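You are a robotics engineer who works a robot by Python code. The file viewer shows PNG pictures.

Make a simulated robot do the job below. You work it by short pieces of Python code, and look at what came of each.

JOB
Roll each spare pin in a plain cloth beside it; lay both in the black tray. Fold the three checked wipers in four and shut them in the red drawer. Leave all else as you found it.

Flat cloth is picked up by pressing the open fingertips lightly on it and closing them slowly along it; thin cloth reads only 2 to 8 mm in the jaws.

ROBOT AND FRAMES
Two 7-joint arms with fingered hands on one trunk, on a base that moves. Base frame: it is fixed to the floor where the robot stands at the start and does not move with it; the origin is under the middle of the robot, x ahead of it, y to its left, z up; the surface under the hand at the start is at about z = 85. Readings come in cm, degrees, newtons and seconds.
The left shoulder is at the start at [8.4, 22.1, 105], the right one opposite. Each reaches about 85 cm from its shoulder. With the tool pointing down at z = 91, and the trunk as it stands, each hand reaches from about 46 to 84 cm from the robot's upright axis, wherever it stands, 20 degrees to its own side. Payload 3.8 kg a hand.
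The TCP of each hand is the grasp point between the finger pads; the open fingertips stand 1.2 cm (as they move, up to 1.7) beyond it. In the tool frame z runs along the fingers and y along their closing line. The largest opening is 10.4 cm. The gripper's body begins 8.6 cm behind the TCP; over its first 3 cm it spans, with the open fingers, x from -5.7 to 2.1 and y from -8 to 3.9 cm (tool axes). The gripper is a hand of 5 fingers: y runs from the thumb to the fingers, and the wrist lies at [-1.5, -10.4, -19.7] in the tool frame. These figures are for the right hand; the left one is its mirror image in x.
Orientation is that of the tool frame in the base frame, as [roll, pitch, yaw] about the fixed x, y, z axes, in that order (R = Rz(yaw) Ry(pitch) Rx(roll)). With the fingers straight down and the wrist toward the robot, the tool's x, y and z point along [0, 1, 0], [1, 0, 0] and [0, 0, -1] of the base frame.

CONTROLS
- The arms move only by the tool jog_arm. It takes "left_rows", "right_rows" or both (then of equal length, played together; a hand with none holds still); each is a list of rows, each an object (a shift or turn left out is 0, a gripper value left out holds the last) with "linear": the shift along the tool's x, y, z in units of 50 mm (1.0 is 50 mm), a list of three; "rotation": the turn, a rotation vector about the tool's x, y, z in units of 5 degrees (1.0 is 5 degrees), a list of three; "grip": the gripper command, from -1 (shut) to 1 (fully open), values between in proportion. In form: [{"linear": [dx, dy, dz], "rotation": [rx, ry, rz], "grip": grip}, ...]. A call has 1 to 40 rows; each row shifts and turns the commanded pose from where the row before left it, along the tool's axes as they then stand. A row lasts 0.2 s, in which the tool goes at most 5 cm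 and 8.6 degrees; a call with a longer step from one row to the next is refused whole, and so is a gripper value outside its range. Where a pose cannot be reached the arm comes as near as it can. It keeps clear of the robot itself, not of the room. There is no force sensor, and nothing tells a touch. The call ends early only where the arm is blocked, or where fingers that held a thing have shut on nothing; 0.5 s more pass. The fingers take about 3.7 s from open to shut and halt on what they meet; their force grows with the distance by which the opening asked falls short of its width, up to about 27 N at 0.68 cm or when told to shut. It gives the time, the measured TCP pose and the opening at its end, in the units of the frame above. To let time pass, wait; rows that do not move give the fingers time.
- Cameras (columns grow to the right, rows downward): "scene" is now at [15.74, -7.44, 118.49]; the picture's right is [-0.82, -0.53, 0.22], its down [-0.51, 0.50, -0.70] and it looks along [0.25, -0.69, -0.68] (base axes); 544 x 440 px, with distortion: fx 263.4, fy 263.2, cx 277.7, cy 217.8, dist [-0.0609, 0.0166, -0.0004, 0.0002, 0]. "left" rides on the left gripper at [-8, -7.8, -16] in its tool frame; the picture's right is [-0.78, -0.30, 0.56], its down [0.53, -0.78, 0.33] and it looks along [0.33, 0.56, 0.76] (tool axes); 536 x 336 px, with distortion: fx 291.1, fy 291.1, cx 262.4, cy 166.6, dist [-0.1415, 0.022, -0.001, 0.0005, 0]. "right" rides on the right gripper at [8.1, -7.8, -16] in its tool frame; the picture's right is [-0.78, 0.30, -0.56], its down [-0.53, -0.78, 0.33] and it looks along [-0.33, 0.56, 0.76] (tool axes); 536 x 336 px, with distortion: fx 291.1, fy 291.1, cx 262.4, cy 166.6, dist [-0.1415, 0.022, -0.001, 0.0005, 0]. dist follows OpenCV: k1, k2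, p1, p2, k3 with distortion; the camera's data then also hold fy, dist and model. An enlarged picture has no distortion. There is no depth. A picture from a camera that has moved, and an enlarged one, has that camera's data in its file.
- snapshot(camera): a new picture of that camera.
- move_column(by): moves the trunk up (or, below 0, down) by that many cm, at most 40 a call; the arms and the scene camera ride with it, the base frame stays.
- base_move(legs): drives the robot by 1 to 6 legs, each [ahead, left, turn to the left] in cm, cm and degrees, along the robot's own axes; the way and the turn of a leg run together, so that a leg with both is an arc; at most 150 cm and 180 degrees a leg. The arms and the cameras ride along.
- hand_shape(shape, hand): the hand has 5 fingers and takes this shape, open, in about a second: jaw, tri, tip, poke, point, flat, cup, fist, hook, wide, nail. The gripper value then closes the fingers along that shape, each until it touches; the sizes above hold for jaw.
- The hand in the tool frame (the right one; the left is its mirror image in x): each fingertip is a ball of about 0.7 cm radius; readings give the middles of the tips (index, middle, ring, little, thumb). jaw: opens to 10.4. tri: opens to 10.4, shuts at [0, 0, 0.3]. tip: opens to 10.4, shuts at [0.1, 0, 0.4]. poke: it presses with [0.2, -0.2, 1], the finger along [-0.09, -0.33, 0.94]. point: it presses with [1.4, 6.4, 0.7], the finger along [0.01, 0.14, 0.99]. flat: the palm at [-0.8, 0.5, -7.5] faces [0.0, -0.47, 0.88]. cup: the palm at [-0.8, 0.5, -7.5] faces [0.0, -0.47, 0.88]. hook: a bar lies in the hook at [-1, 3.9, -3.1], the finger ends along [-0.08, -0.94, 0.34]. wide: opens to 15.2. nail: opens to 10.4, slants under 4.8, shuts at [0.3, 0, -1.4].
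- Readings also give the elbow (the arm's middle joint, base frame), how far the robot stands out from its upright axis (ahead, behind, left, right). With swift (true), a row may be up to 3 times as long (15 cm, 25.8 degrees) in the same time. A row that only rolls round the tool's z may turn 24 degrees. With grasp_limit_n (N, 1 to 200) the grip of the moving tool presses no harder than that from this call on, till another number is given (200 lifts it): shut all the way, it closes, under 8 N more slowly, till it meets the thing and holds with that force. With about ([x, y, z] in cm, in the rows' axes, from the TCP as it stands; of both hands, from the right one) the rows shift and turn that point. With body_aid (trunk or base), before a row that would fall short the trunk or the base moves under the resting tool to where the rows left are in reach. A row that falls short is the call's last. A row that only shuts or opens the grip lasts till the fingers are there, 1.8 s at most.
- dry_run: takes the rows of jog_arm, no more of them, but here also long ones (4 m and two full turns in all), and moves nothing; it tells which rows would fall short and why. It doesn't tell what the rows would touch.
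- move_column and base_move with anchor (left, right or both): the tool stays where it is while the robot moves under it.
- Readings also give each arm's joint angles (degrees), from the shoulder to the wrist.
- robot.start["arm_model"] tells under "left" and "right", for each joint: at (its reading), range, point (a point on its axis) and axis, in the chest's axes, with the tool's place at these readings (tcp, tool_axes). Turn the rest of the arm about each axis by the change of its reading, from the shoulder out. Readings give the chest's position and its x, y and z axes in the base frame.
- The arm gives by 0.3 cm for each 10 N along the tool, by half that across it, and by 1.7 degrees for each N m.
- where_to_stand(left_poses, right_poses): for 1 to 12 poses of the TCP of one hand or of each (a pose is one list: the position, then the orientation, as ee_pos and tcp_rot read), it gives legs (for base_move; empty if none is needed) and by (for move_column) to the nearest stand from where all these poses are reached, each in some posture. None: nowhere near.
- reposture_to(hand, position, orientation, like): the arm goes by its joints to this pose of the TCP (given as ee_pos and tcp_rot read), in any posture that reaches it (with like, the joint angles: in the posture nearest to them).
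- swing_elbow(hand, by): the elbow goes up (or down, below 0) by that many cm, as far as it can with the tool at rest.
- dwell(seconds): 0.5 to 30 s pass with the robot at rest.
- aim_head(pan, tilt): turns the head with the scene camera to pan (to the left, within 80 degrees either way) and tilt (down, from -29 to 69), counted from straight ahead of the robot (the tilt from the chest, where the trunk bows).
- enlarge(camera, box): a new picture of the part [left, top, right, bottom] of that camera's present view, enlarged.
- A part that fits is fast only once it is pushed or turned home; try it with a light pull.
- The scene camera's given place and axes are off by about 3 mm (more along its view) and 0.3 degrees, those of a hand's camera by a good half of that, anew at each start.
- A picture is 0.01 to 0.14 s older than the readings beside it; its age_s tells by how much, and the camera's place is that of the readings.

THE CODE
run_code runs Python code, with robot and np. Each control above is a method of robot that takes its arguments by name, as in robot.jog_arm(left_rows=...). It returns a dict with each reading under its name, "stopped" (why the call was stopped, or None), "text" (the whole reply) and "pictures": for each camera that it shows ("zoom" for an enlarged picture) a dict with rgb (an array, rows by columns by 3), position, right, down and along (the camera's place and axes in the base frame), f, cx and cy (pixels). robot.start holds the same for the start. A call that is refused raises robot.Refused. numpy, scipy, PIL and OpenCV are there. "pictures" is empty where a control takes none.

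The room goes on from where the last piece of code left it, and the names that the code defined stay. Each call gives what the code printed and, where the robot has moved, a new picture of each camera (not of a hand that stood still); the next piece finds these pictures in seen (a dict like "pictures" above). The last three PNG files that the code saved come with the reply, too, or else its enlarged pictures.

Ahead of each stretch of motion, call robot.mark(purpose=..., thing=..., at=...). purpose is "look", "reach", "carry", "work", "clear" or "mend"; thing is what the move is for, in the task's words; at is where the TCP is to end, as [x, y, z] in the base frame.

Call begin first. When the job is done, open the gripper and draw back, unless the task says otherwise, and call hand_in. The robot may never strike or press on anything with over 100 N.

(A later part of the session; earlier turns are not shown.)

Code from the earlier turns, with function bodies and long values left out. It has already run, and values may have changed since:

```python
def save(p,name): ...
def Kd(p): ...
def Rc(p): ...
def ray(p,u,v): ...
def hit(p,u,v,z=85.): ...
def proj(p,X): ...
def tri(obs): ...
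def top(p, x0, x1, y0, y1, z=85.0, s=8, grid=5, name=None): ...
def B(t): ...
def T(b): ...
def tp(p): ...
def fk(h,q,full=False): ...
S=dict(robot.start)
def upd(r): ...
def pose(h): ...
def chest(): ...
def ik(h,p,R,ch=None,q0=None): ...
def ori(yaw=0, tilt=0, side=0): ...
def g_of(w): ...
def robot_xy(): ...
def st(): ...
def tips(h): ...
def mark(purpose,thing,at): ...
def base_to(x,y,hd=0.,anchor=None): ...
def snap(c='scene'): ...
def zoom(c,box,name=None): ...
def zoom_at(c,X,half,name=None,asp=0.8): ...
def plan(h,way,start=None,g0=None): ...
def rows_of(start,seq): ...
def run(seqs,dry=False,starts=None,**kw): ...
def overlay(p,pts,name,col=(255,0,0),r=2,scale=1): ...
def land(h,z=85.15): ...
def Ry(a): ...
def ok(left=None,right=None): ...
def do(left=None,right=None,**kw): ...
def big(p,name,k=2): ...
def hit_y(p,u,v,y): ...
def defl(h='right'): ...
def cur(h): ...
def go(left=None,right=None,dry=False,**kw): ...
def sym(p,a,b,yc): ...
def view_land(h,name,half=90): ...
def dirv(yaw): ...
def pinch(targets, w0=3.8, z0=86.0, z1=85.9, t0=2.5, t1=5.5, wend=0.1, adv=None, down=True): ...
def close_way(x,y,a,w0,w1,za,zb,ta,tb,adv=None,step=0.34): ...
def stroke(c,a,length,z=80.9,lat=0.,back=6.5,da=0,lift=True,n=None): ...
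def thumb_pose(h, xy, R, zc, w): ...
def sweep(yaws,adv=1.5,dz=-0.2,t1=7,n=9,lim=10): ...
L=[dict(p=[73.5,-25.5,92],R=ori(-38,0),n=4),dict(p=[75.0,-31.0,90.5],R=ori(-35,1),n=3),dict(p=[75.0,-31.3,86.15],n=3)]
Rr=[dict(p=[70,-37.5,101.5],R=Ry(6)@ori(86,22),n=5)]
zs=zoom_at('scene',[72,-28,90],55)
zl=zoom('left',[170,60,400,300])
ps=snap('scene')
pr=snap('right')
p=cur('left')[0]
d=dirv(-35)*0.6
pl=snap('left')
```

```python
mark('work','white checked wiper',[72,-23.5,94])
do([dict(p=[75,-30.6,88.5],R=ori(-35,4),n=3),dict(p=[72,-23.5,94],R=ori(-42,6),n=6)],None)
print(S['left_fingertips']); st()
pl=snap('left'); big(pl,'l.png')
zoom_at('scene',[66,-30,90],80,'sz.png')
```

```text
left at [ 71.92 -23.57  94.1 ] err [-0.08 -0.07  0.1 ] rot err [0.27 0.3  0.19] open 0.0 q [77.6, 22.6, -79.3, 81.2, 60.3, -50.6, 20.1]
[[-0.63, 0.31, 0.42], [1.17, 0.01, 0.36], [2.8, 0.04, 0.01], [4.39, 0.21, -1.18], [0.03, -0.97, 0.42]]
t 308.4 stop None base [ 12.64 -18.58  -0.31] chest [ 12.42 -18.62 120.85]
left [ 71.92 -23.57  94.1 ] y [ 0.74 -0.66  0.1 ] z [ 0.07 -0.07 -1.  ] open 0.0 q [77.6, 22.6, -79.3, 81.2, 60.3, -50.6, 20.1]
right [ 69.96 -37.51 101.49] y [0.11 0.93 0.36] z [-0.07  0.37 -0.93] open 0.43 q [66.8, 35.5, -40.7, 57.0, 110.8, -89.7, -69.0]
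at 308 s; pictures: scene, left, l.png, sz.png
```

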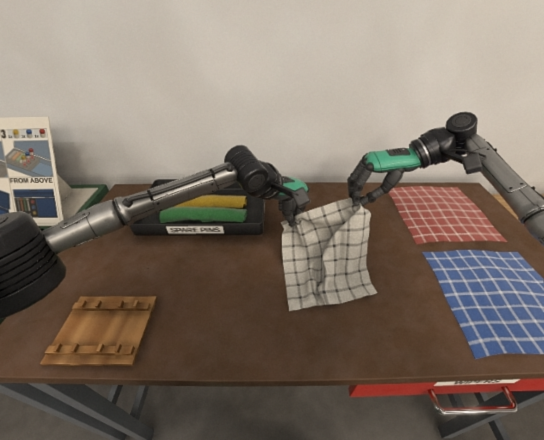

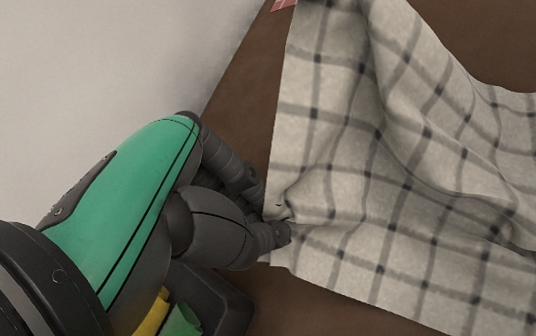

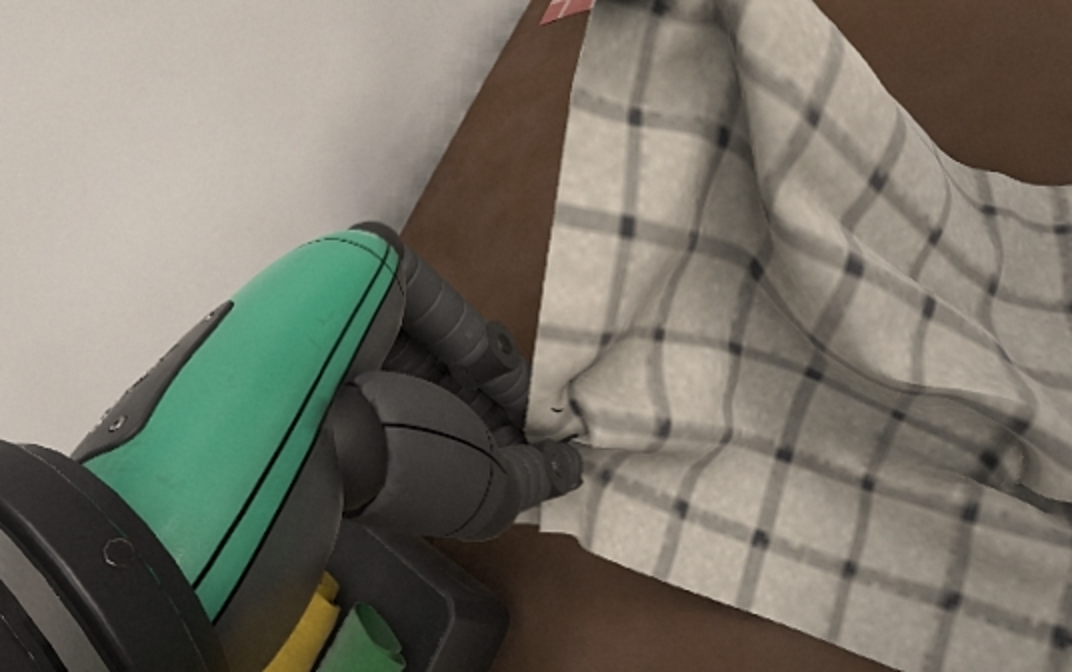

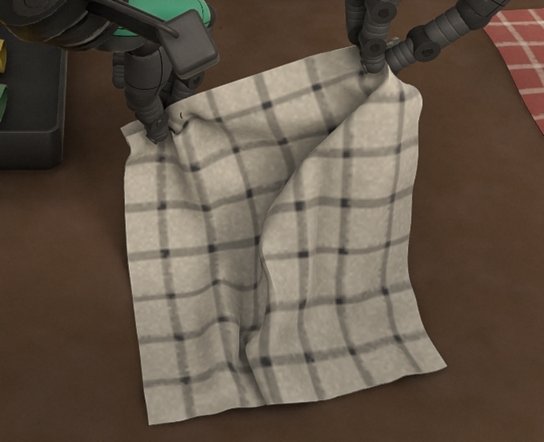

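```python
print(cur('left')[0],cur('right')[0])
for x,z,a in [(60,111,-20),(60,111,-30),(55,111,-35),(58,112,-30)]:
    L=[dict(p=[68,-21,103],R=Ry(a/2)@ori(-42,6),n=5),dict(p=[x,-20,z],R=Ry(a)@ori(-42,6),n=5)]
    Rr=[dict(p=[67,-36.8,106],R=Ry(a/2)@ori(86,22),n=5),dict(p=[x,-36,z],R=Ry(a)@ori(86,22),n=5)]
    print(x,z,a,ok(L,Rr))
```

```text
[ 72.  -23.5  94. ] [ 70.  -37.5 101.5]
60 111 -20 True
60 111 -30 True
55 111 -35 True
58 112 -30 True
at 308 s; pictures: scene
```

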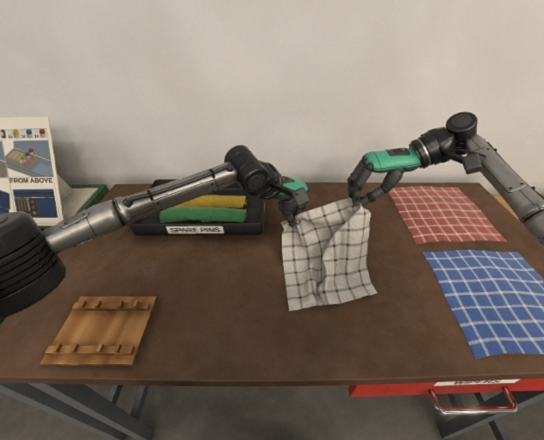

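```python
mark('work','white checked wiper',[60,-20,111])
a=-28
L=[dict(p=[68,-21,103],R=Ry(a/2)@ori(-42,6),n=5),dict(p=[60,-19.8,111],R=Ry(a)@ori(-42,6),n=5)]
Rr=[dict(p=[67,-36.8,106],R=Ry(a/2)@ori(86,22),n=5),dict(p=[60,-36.2,111],R=Ry(a)@ori(86,22),n=5)]
do(L,Rr); st()
ps=snap('scene'); big(ps,'s.png')
pl=snap('left'); big(pl,'l.png')
pr=snap('right'); big(pr,'r.png')
```

```text
left at [ 60.05 -19.78 111.08] err [0.05 0.02 0.08] rot err [0.03 0.05 0.09] open 0.0 q [83.8, 44.0, -73.5, 131.8, 33.3, -66.3, 43.6]
right at [ 60.02 -36.06 110.98] err [ 0.02  0.14 -0.02] rot err [-0.2   0.04 -0.19] open 0.43 q [42.0, 66.0, -22.4, 113.0, 118.1, -60.8, -72.3]
t 311.1 stop None base [ 12.64 -18.58  -0.31] chest [ 12.48 -18.6  120.77]
left [ 60.05 -19.78 111.08] y [ 0.6  -0.66  0.44] z [ 0.53 -0.07 -0.84] open 0.0 q [83.8, 44.0, -73.5, 131.8, 33.3, -66.3, 43.6]
right [ 60.02 -36.06 110.98] y [-0.12  0.93  0.36] z [ 0.46  0.37 -0.81] open 0.43 q [42.0, 66.0, -22.4, 113.0, 118.1, -60.8, -72.3]
at 312 s; pictures: scene, right, left, s.png, l.png, r.png
```

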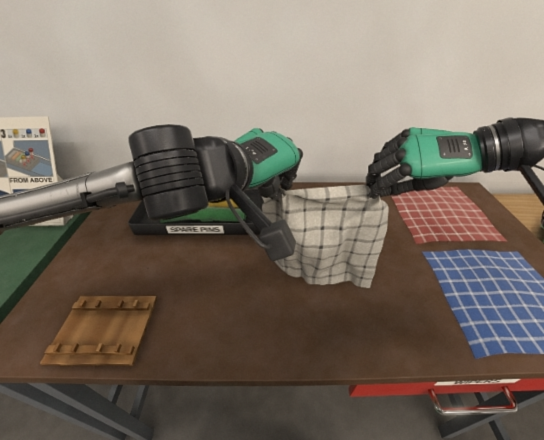

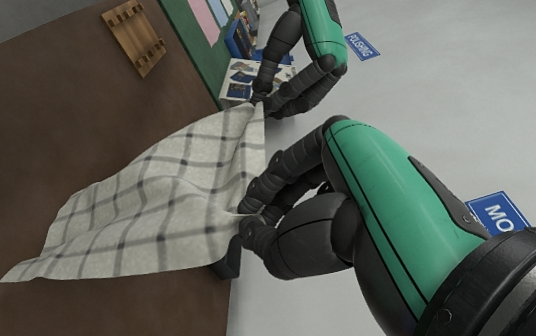

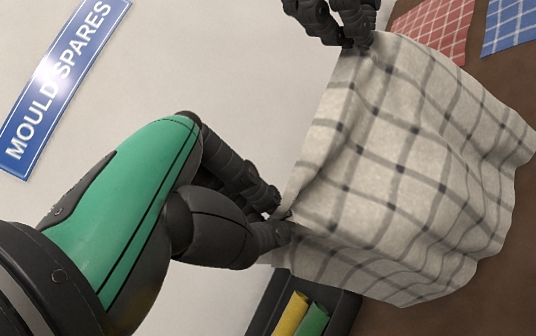

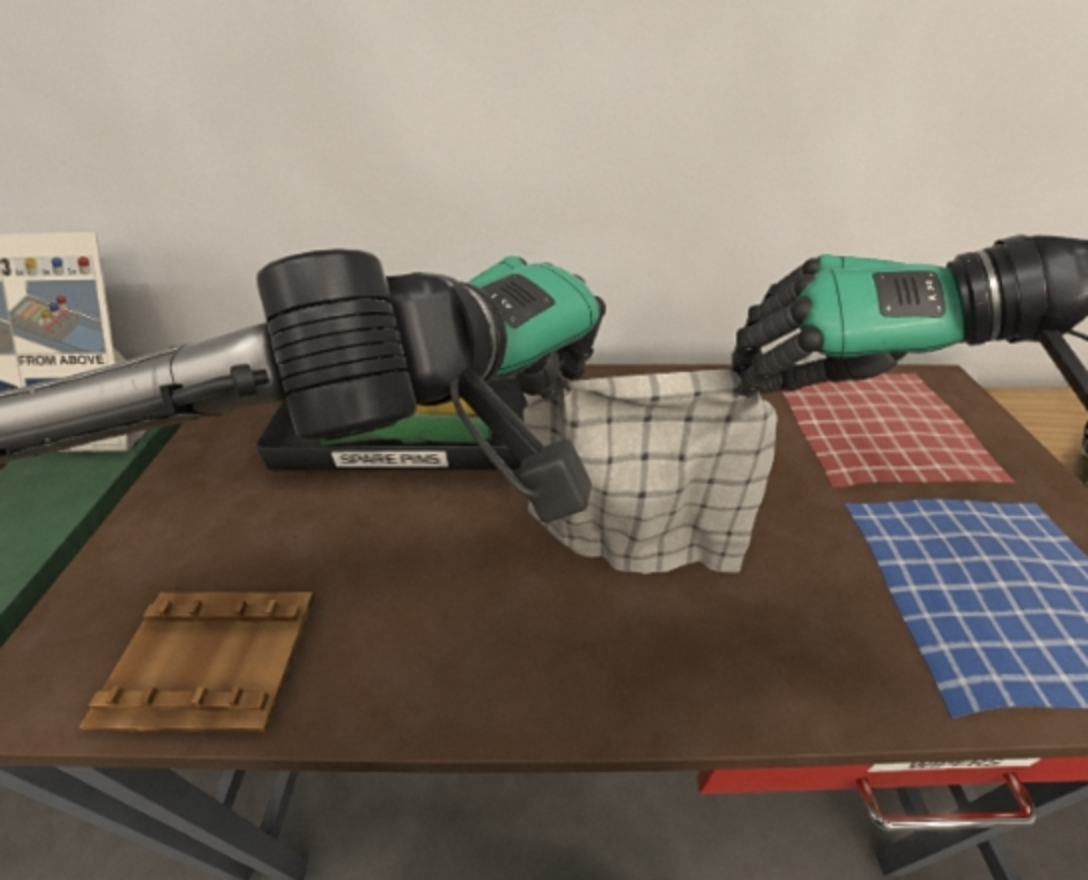

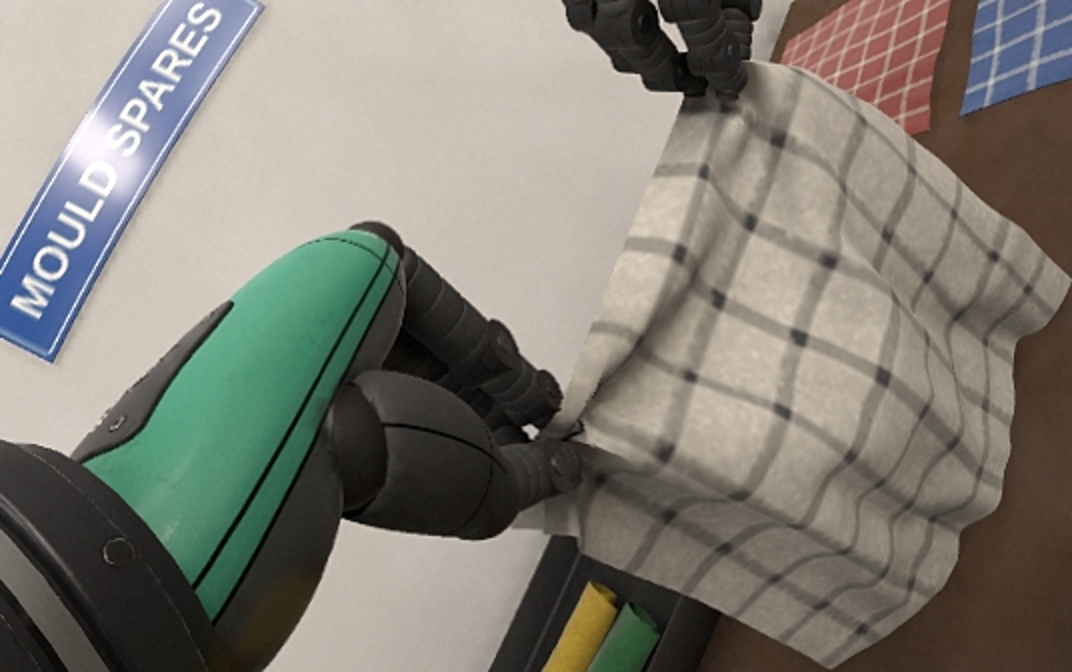

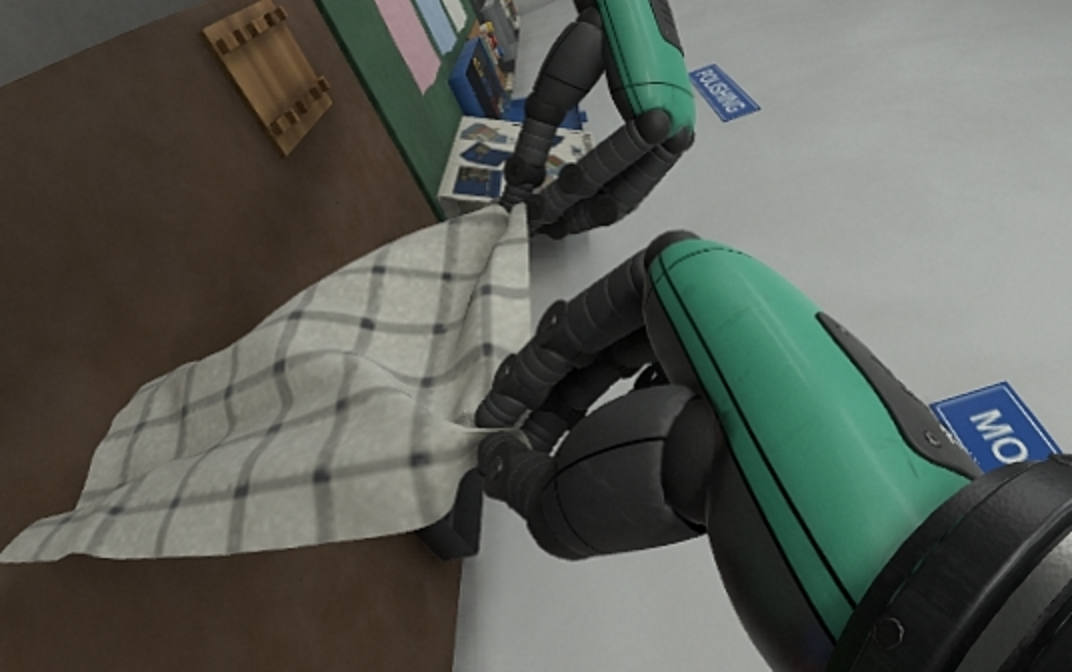

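```python
print('BR',tri([(ps,741/2,572/2),(pr,0,562/2)]))
print('BL',tri([(ps,527/2,507/2),(pl,830/2,668/2)]))
z=zoom_at('scene',[60,-28,100],75,'sz.png')
zoom_at('right',pose('right')[0],70,'rz.png')
```

```text
BR (array([ 57.21, -38.61,  88.01]), [array([0.5, 1.1]), array([3. , 0.2])])
BL (array([ 53.1 , -16.96, 103.33]), [array([1.5, 0.9]), array([-4.2,  2.8])])
at 314 s; pictures: sz.png, rz.png
```

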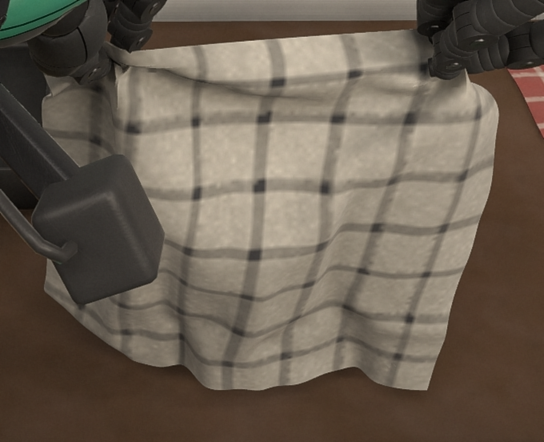

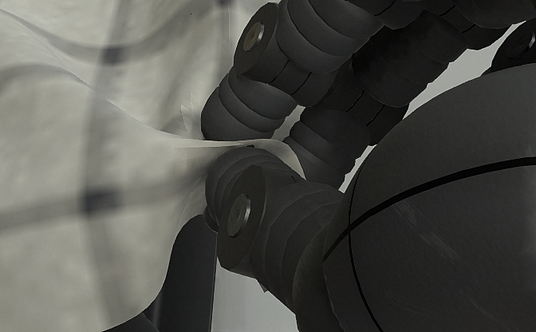

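```python
def both(seq,yl=-23.,yr=-39.4):
    L=[];Rr=[]
    for x,z,a,n in seq:
        L.append(dict(p=[x,yl,z],R=Ry(a)@ori(-42,6),n=n)); Rr.append(dict(p=[x,yr,z],R=Ry(a)@ori(86,22),n=n))
    return L,Rr
L,Rr=both([(70,111,-26,5),(71.5,110,-25,2),(69.5,106.5,-22,3),(61,98.5,-14,5),(52,91,-5,5),(46,88.5,0,4)])
print(ok(L,Rr))
for h,w in(('left',L),('right',Rr)):
    print(h,ik(h,w[-1]['p'],w[-1]['R']))
```

```text
True
left (array([ 60.,  39., -88., 133.,  22., -68.,  57.]), 0.0, array([ 37.,  19., 106.]))
right (array([-11.,  62.,  -0., 115., 115., -66., -79.]), 0.0, array([ 15., -66., 106.]))
at 314 s; pictures: scene
```

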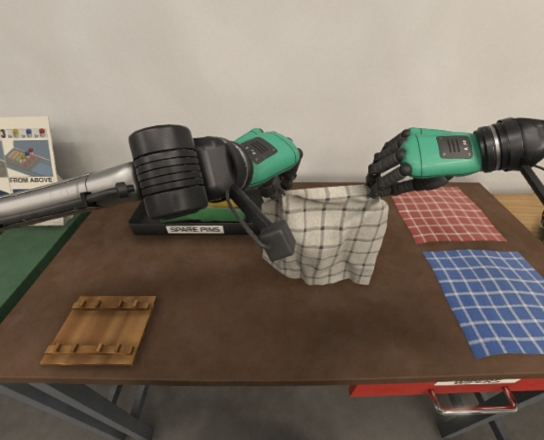

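```python
mark('work','white checked wiper',[46,-23,88.5])
do(L,Rr); st()
ps=snap('scene'); top(ps,36,82,-56,-8,s=18,name='t.png')
pl=snap('left'); big(pl,'l.png')
pr=snap('right'); big(pr,'r.png')
```

```text
left at [ 45.89 -22.99  88.61] err [-0.11  0.01  0.11] rot err [-0.15  0.13  0.09] open 0.0 q [60.5, 39.0, -88.0, 133.4, 22.0, -67.6, 57.3]
right at [ 46.03 -39.31  88.58] err [0.03 0.09 0.08] rot err [-0.12 -0.29 -0.21] open 0.43 q [1.7, 82.1, -23.6, 116.0, 135.8, -50.3, -91.3]
t 319.3 stop None base [ 12.64 -18.58  -0.31] chest [ 12.44 -18.61 120.74]
left [ 45.89 -22.99  88.61] y [ 0.74 -0.66  0.1 ] z [ 0.08 -0.07 -0.99] open 0.0 q [60.5, 39.0, -88.0, 133.4, 22.0, -67.6, 57.3]
right [ 46.03 -39.31  88.58] y [0.07 0.93 0.37] z [ 0.03  0.37 -0.93] open 0.43 q [1.7, 82.1, -23.6, 116.0, 135.8, -50.3, -91.3]
at 319 s; pictures: scene, right, left, t.png, l.png, r.png
```

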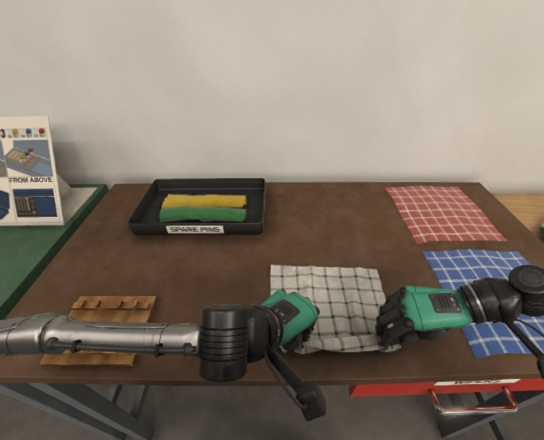

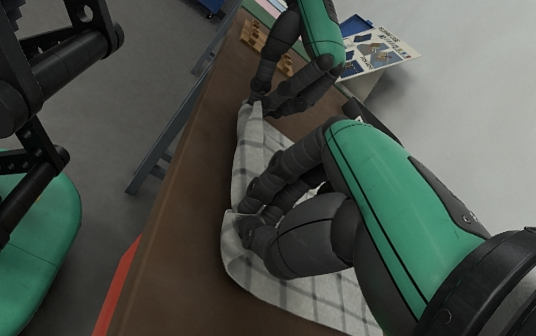

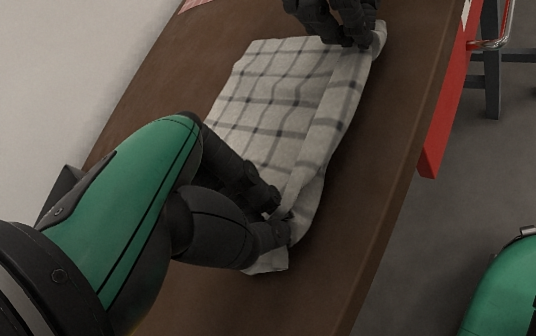

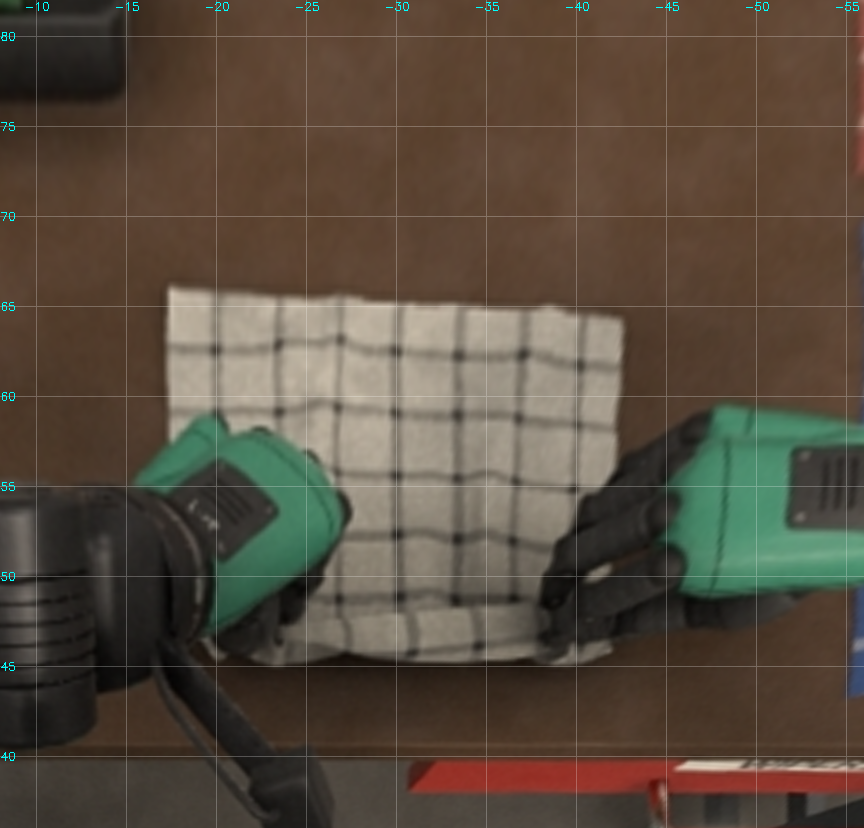

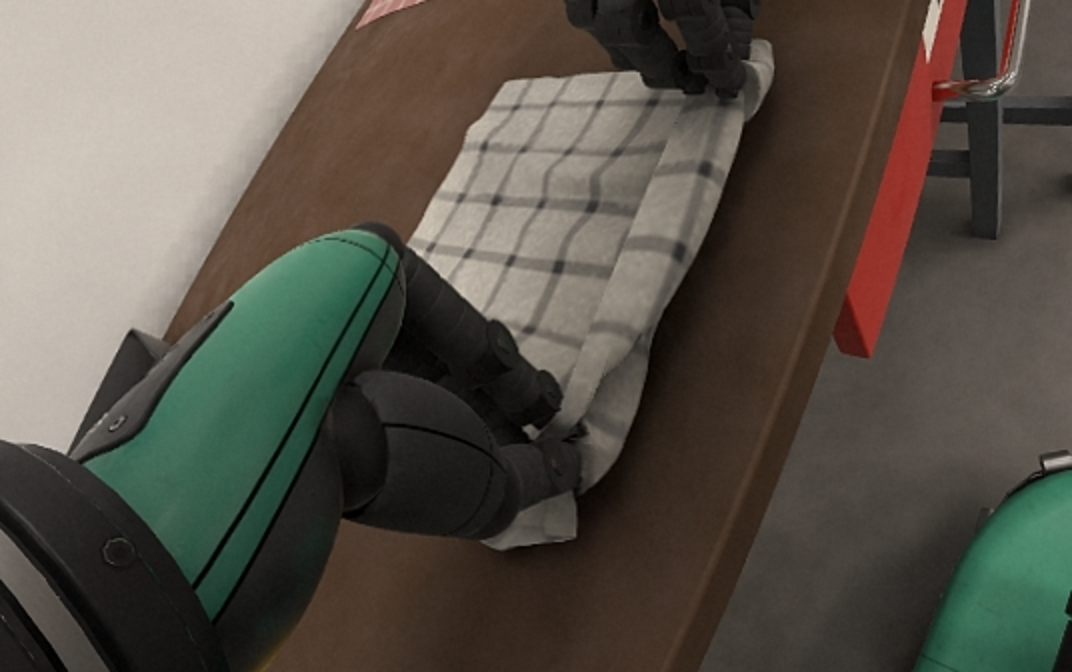

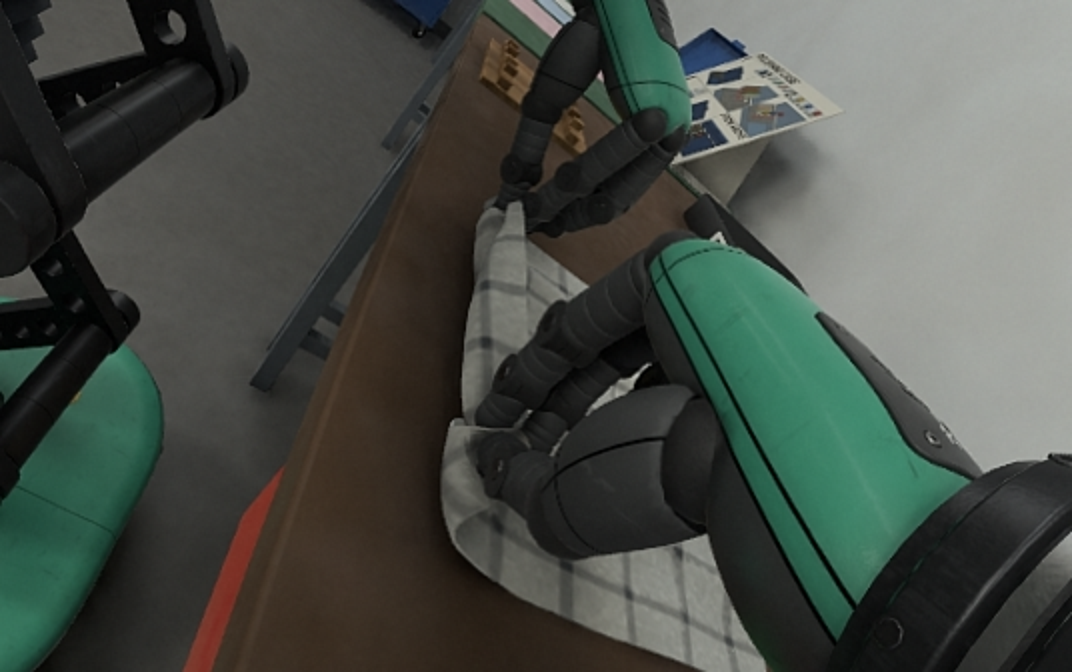

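```python
mark('work','white checked wiper',[63.5,-23,87.6])
seq=[(48,91.5,3),(53,93.5,3),(58.5,92,3),(62,89.3,3),(63.2,87.8,2)]
L=[dict(p=[x+0.6*min(1,(x-46)/15),-23,z],R=ori(-42,6),n=n) for x,z,n in seq]
Rr=[dict(p=[x-0.6*min(1,(x-46)/15),-39.4,z],R=ori(86,22),n=n) for x,z,n in seq]
do(L,Rr); st()
ps=snap('scene'); top(ps,40,76,-52,-10,s=22,name='t.png')
pl=snap('left'); big(pl,'l.png')
pr=snap('right'); big(pr,'r.png')
```

```text
left at [ 63.78 -22.99  87.81] err [-0.02  0.01  0.01] rot err [-0.01  0.14 -0.01] open 0.0 q [68.3, 30.7, -82.4, 99.0, 43.9, -49.6, 34.7]
right at [ 62.57 -39.37  87.83] err [-0.03  0.03  0.03] rot err [-0.1   0.01 -0.31] open 0.43 q [39.5, 46.7, -35.2, 76.6, 112.8, -75.5, -82.1]
t 322.8 stop None base [ 12.64 -18.58  -0.31] chest [ 12.43 -18.61 120.88]
left [ 63.78 -22.99  87.81] y [ 0.74 -0.67  0.1 ] z [ 0.08 -0.07 -0.99] open 0.0 q [68.3, 30.7, -82.4, 99.0, 43.9, -49.6, 34.7]
right [ 62.57 -39.37  87.83] y [0.07 0.93 0.37] z [ 0.03  0.37 -0.93] open 0.43 q [39.5, 46.7, -35.2, 76.6, 112.8, -75.5, -82.1]
at 323 s; pictures: scene, right, left, t.png, l.png, r.png
```

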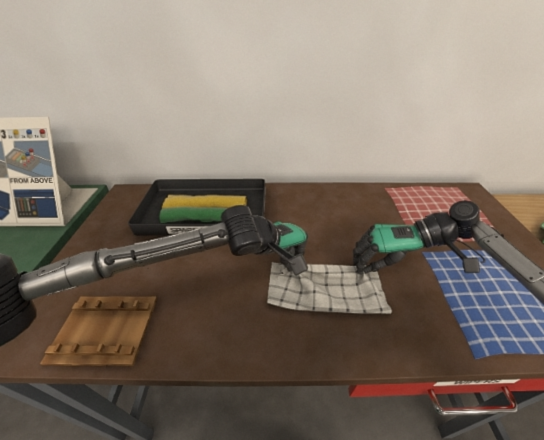

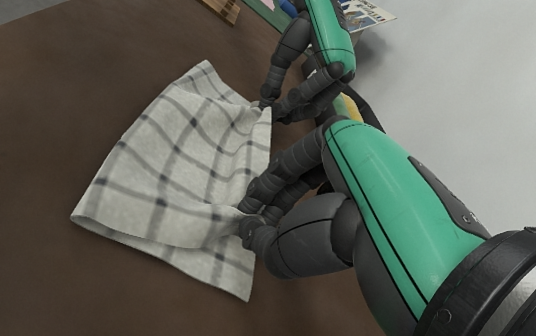

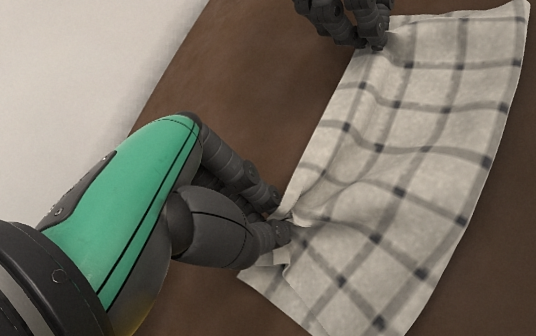

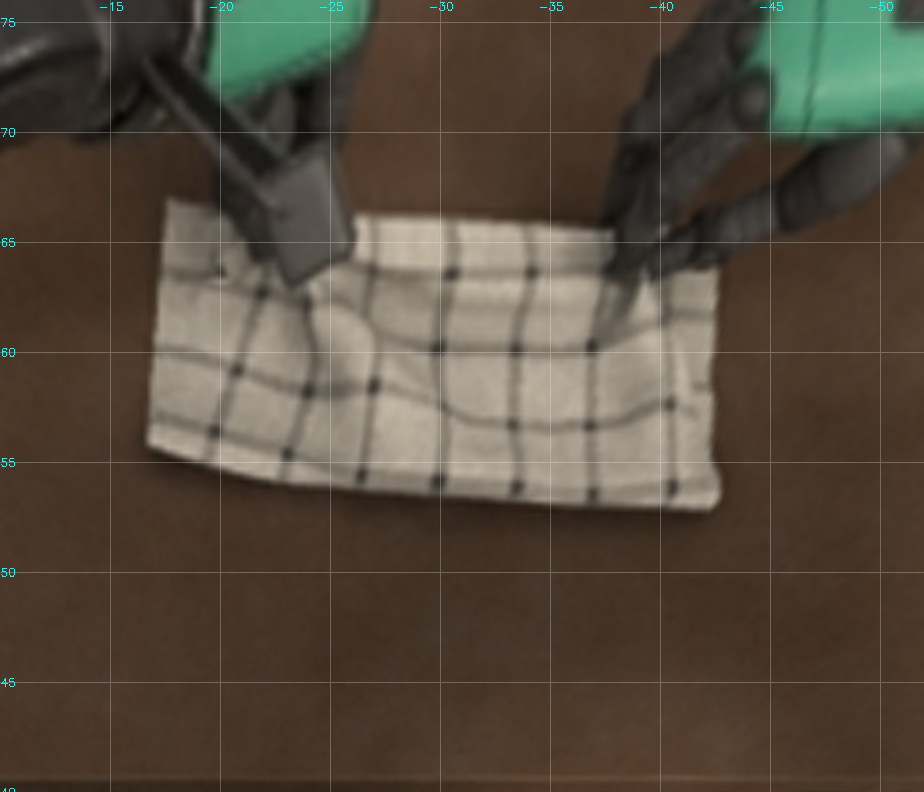

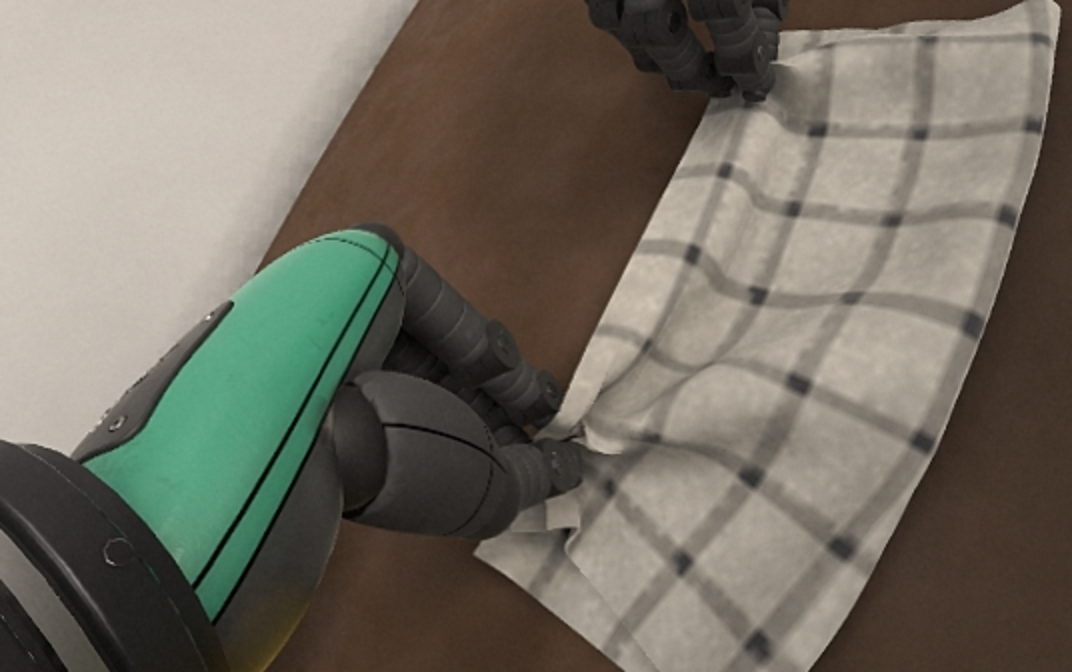

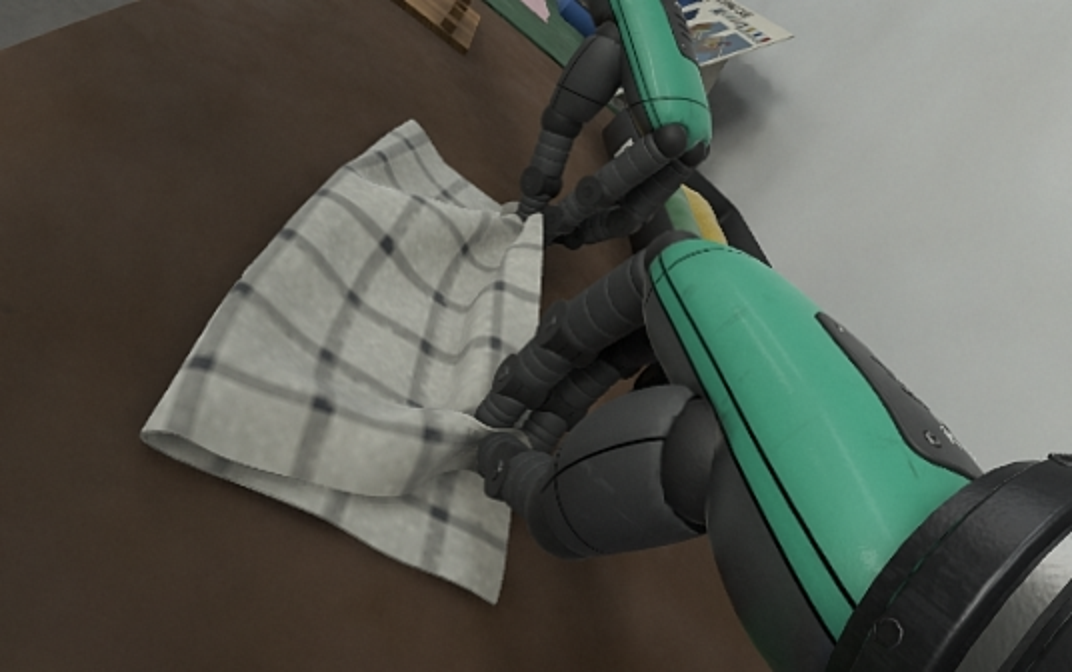

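```python
mark('clear','white checked wiper',[63,-20,95])
L=[dict(p=[64.6,-22.7,87.0],R=ori(-42,4),n=2),dict(p=[65.0,-23.0,87.0],R=ori(-42,2),w=3.5,n=7),dict(p=[65.5,-22.5,90],n=2),dict(p=[63,-19,95],R=ori(-42,4),w=5,n=3)]
Rr=[dict(p=[63.3,-39.4,87.1],R=ori(86,18),n=2),dict(p=[63.3,-39.9,87.0],R=ori(86,10),w=4,n=7),dict(p=[63.3,-40.5,90],n=2),dict(p=[61,-41,95],R=ori(86,6),w=6,n=3)]
do(L,Rr); st()
ps=snap('scene'); top(ps,40,76,-52,-10,s=22,name='t.png')
pl=snap('left'); big(pl,'l.png')
pr=snap('right'); big(pr,'r.png')
```

```text
left at [ 62.88 -18.97  95.12] err [-0.12  0.03  0.12] rot err [0.2  0.22 0.09] open 4.93 q [75.2, 38.5, -78.6, 107.8, 55.5, -57.5, 31.1]
right at [ 60.95 -40.92  95.11] err [-0.05  0.08  0.11] rot err [ 0.01  0.2  -0.41] open 5.87 q [49.0, 54.7, -39.3, 91.6, 103.4, -80.1, -62.5]
t 326.1 stop None base [ 12.64 -18.58  -0.31] chest [ 12.42 -18.63 120.8 ]
left [ 62.88 -18.97  95.12] y [ 0.74 -0.67  0.06] z [ 0.05 -0.04 -1.  ] open 4.93 q [75.2, 38.5, -78.6, 107.8, 55.5, -57.5, 31.1]
right [ 60.95 -40.92  95.11] y [0.08 0.99 0.1 ] z [ 0.    0.1  -0.99] open 5.87 q [49.0, 54.7, -39.3, 91.6, 103.4, -80.1, -62.5]
at 326 s; pictures: scene, right, left, t.png, l.png, r.png
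```

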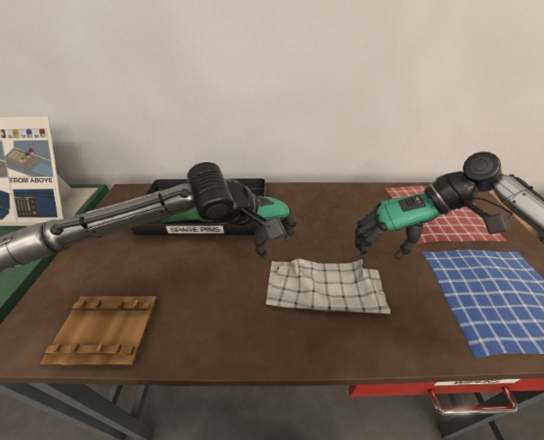

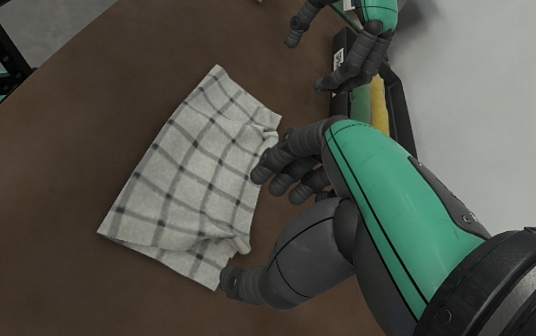

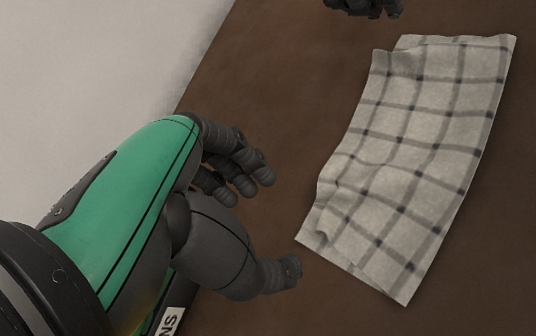

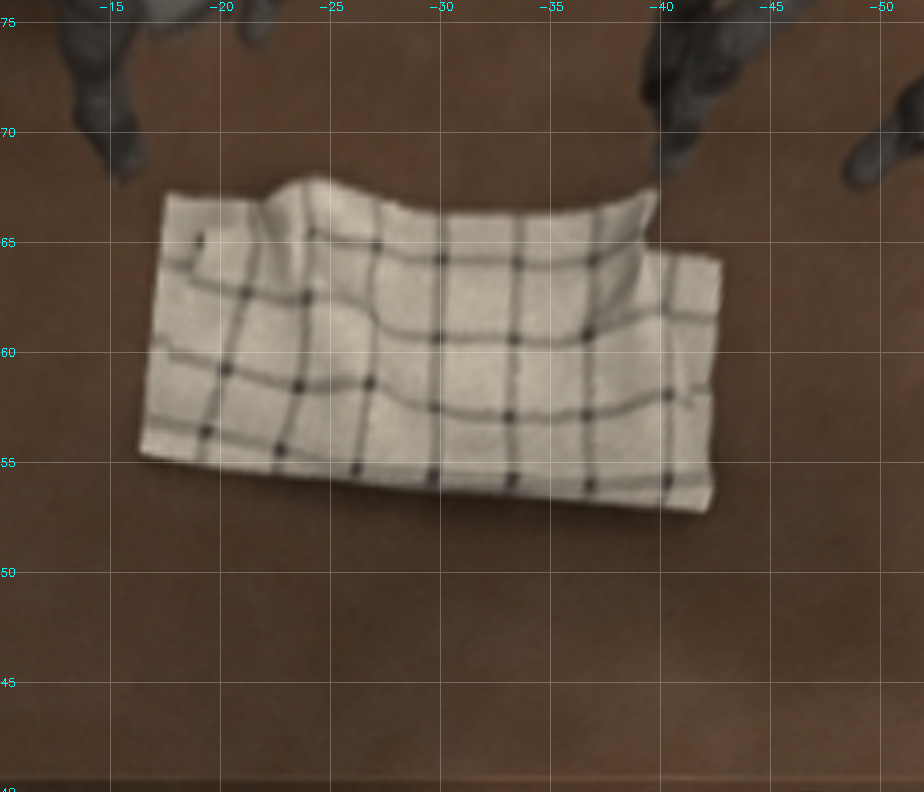

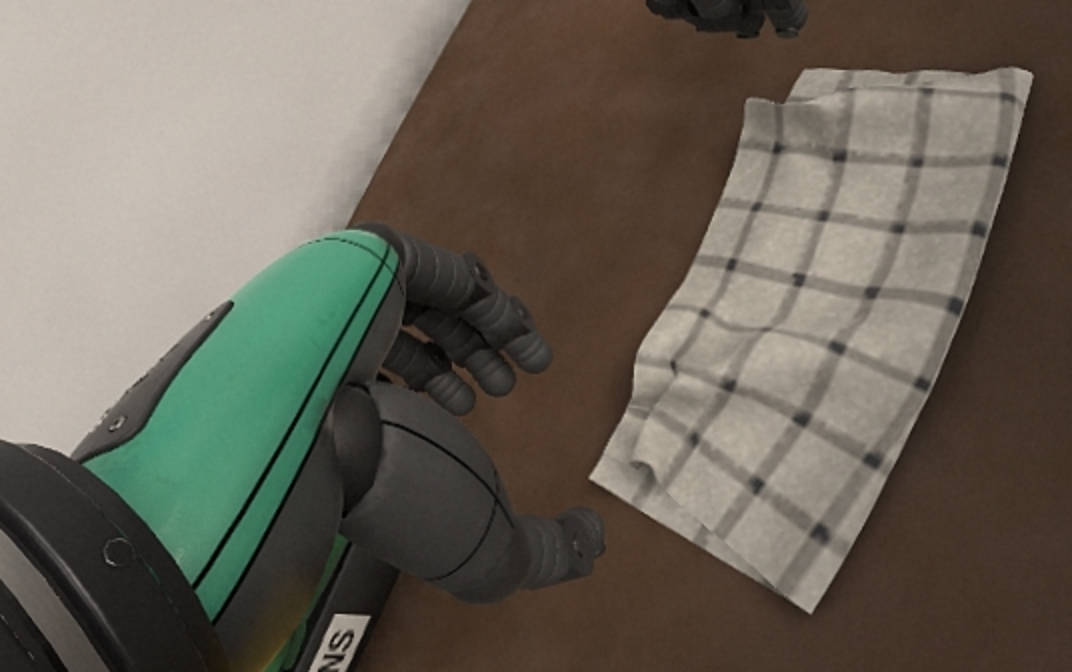

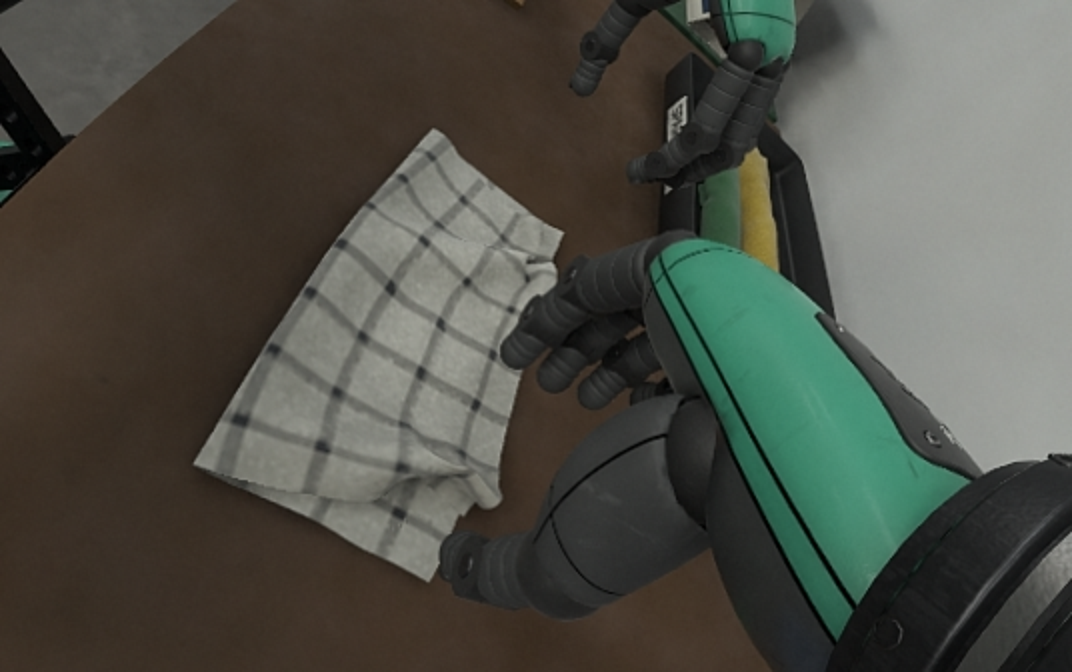

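```python
zoom_at('right',[63.5,-40,86],55,'rz.png')
zoom_at('left',[65,-21,86],55,'lz.png')
zoom_at('scene',[62,-30,86],70,'sz.png')
```

```text
at 326 s; pictures: rz.png, lz.png, sz.png
```

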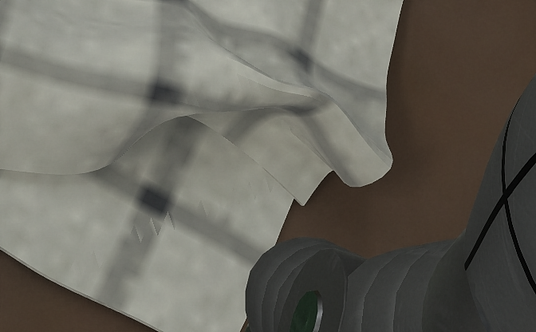

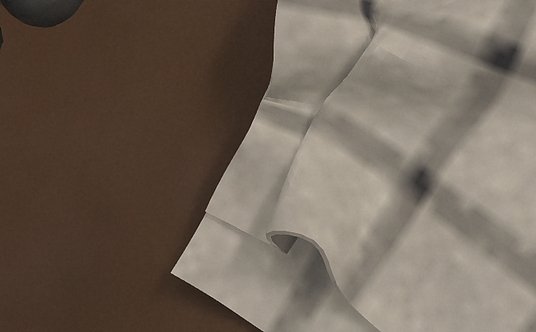

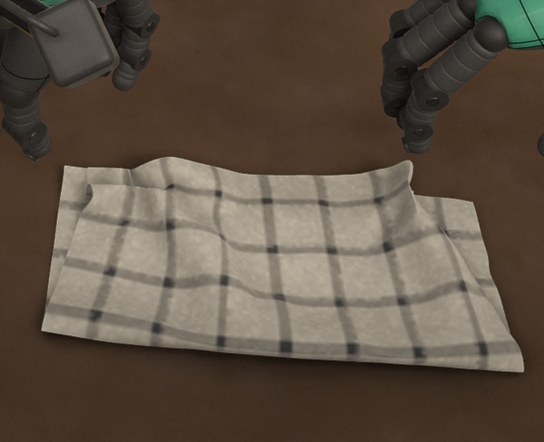

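```python
rz=zoom_at('right',[63.5,-40,86],55); sz=zoom_at('scene',[62,-30,86],70); lz=zoom_at('left',[63.5,-40,86],45,'lz.png')
pr=snap('right'); pl=snap('left')
for z in (85.2,85.6,86): print('tip',z,hit(rz,304,205,z).round(1))
print('crest end',tri([(rz,385,170),(sz,409,161),(pl,747/2,99/2)]))
print('bottom corner R',hit(pr,431/2,581/2,85.1).round(1),hit(sz,473,202,85.1).round(1),hit(pl,806/2,69/2,85.1).round(1))
print('spine R',hit(pr,194/2,463/2,85.4).round(1),hit(sz,523,371,85.4).round(1),hit(pl,1032/2,72/2,85.4).round(1))
print('spine L',hit(pr,436/2,129/2,85.4).round(1),hit(sz,43,330,85.4).round(1),hit(pl,811/2,612/2,85.4).round(1))
print('bottom corner L',hit(pr,563/2,233/2,85.1).round(1),hit(sz,63,166,85.1).round(1),hit(pl,589/2,478/2,85.1).round(1))
top(pr,56,70,-47,-33,z=85.3,s=55,grid=1,name='t.png');
```

```text
tip 85.2 [ 64.8 -40.3  85.2]
tip 85.6 [ 64.6 -40.4  85.6]
tip 86 [ 64.4 -40.6  86. ]
crest end (array([ 65.4 , -39.38,  87.  ]), [array([ -3.3, -11.4]), array([8.7, 1.5]), array([-3.3,  2.6])])
bottom corner R [ 64.  -43.7  85.1] [ 63.8 -42.8  85.1] [ 63.3 -43.4  85.1]
spine R [ 52.6 -42.9  85.4] [ 52.5 -42.   85.4] [ 52.2 -42.6  85.4]
spine L [ 55.6 -16.7  85.4] [ 55.1 -16.6  85.4] [ 54.9 -17.   85.4]
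bottom corner L [ 67.1 -17.8  85.1] [ 66.9 -17.5  85.1] [ 66.6 -18.2  85.1]
at 326 s; pictures: lz.png, t.png
```

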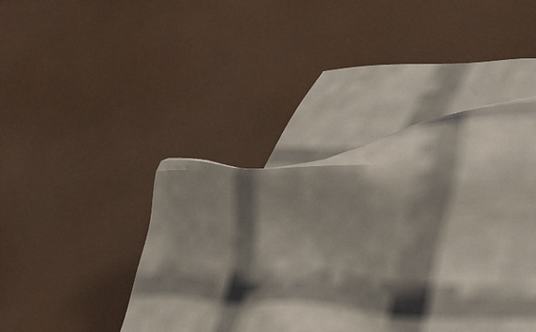

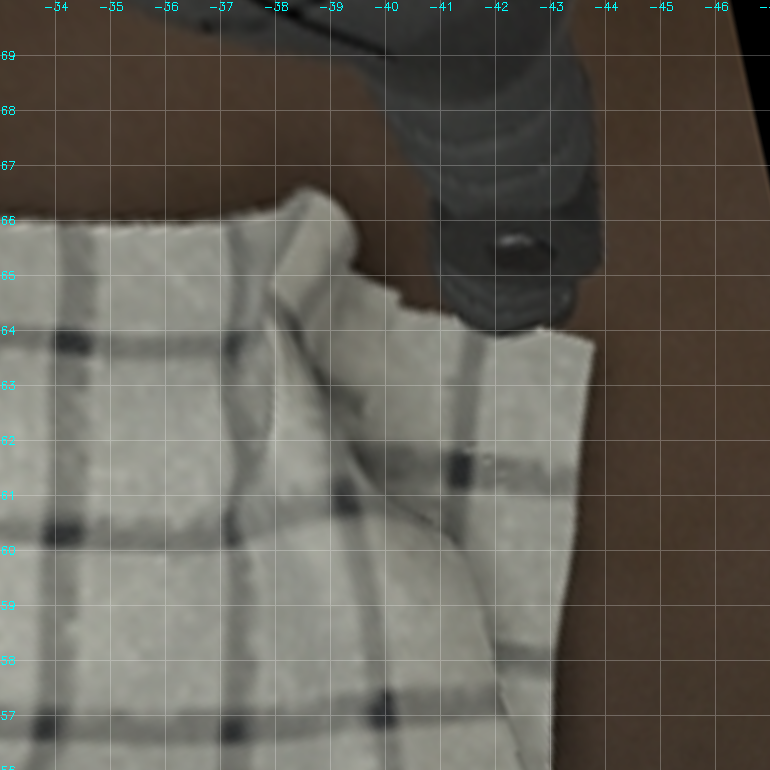

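```python
mark('reach','white checked wiper',[64.7,-37.3,86.3])
Rs=ori(80,3)
p1=thumb_pose('right',[64.1,-41.6],Rs,88.3,3.5)
p2=thumb_pose('right',[64.3,-40.0],Rs,86.75,3.5)
print(p1,p2)
do([dict(p=[56,-2,100],R=Ry(-10)@ori(-25,5),w=5,n=8)],[dict(p=p1,R=Rs,w=3.5,n=5),dict(p=p2,n=3)])
print(tips('right').round(2))
zoom_at('right',[64,-39.5,86],55,'rz.png')
pr=snap('right'); big(pr,'r.png')
```

```text
[ 64.53 -39.16  88.71] [ 64.73 -37.56  87.16]
left at [ 55.96  -2.01 100.15] err [-0.04 -0.01  0.15] rot err [ 0.38  0.13 -0.13] open 4.97 q [69.3, 80.2, -72.1, 141.5, 42.8, -52.5, 48.2]
right at [ 64.76 -37.51  87.26] err [0.03 0.05 0.1 ] rot err [-0.08  0.12 -0.21] open 3.46 q [49.6, 45.1, -46.4, 82.2, 93.2, -71.5, -60.7]
[[ 64.63 -34.9   87.05]
 [ 66.3  -35.23  86.97]
 [ 67.97 -35.51  87.41]
 [ 69.51 -35.58  88.65]
 [ 64.33 -40.04  86.8 ]]
at 328 s; pictures: scene, right, left, rz.png, r.png
```

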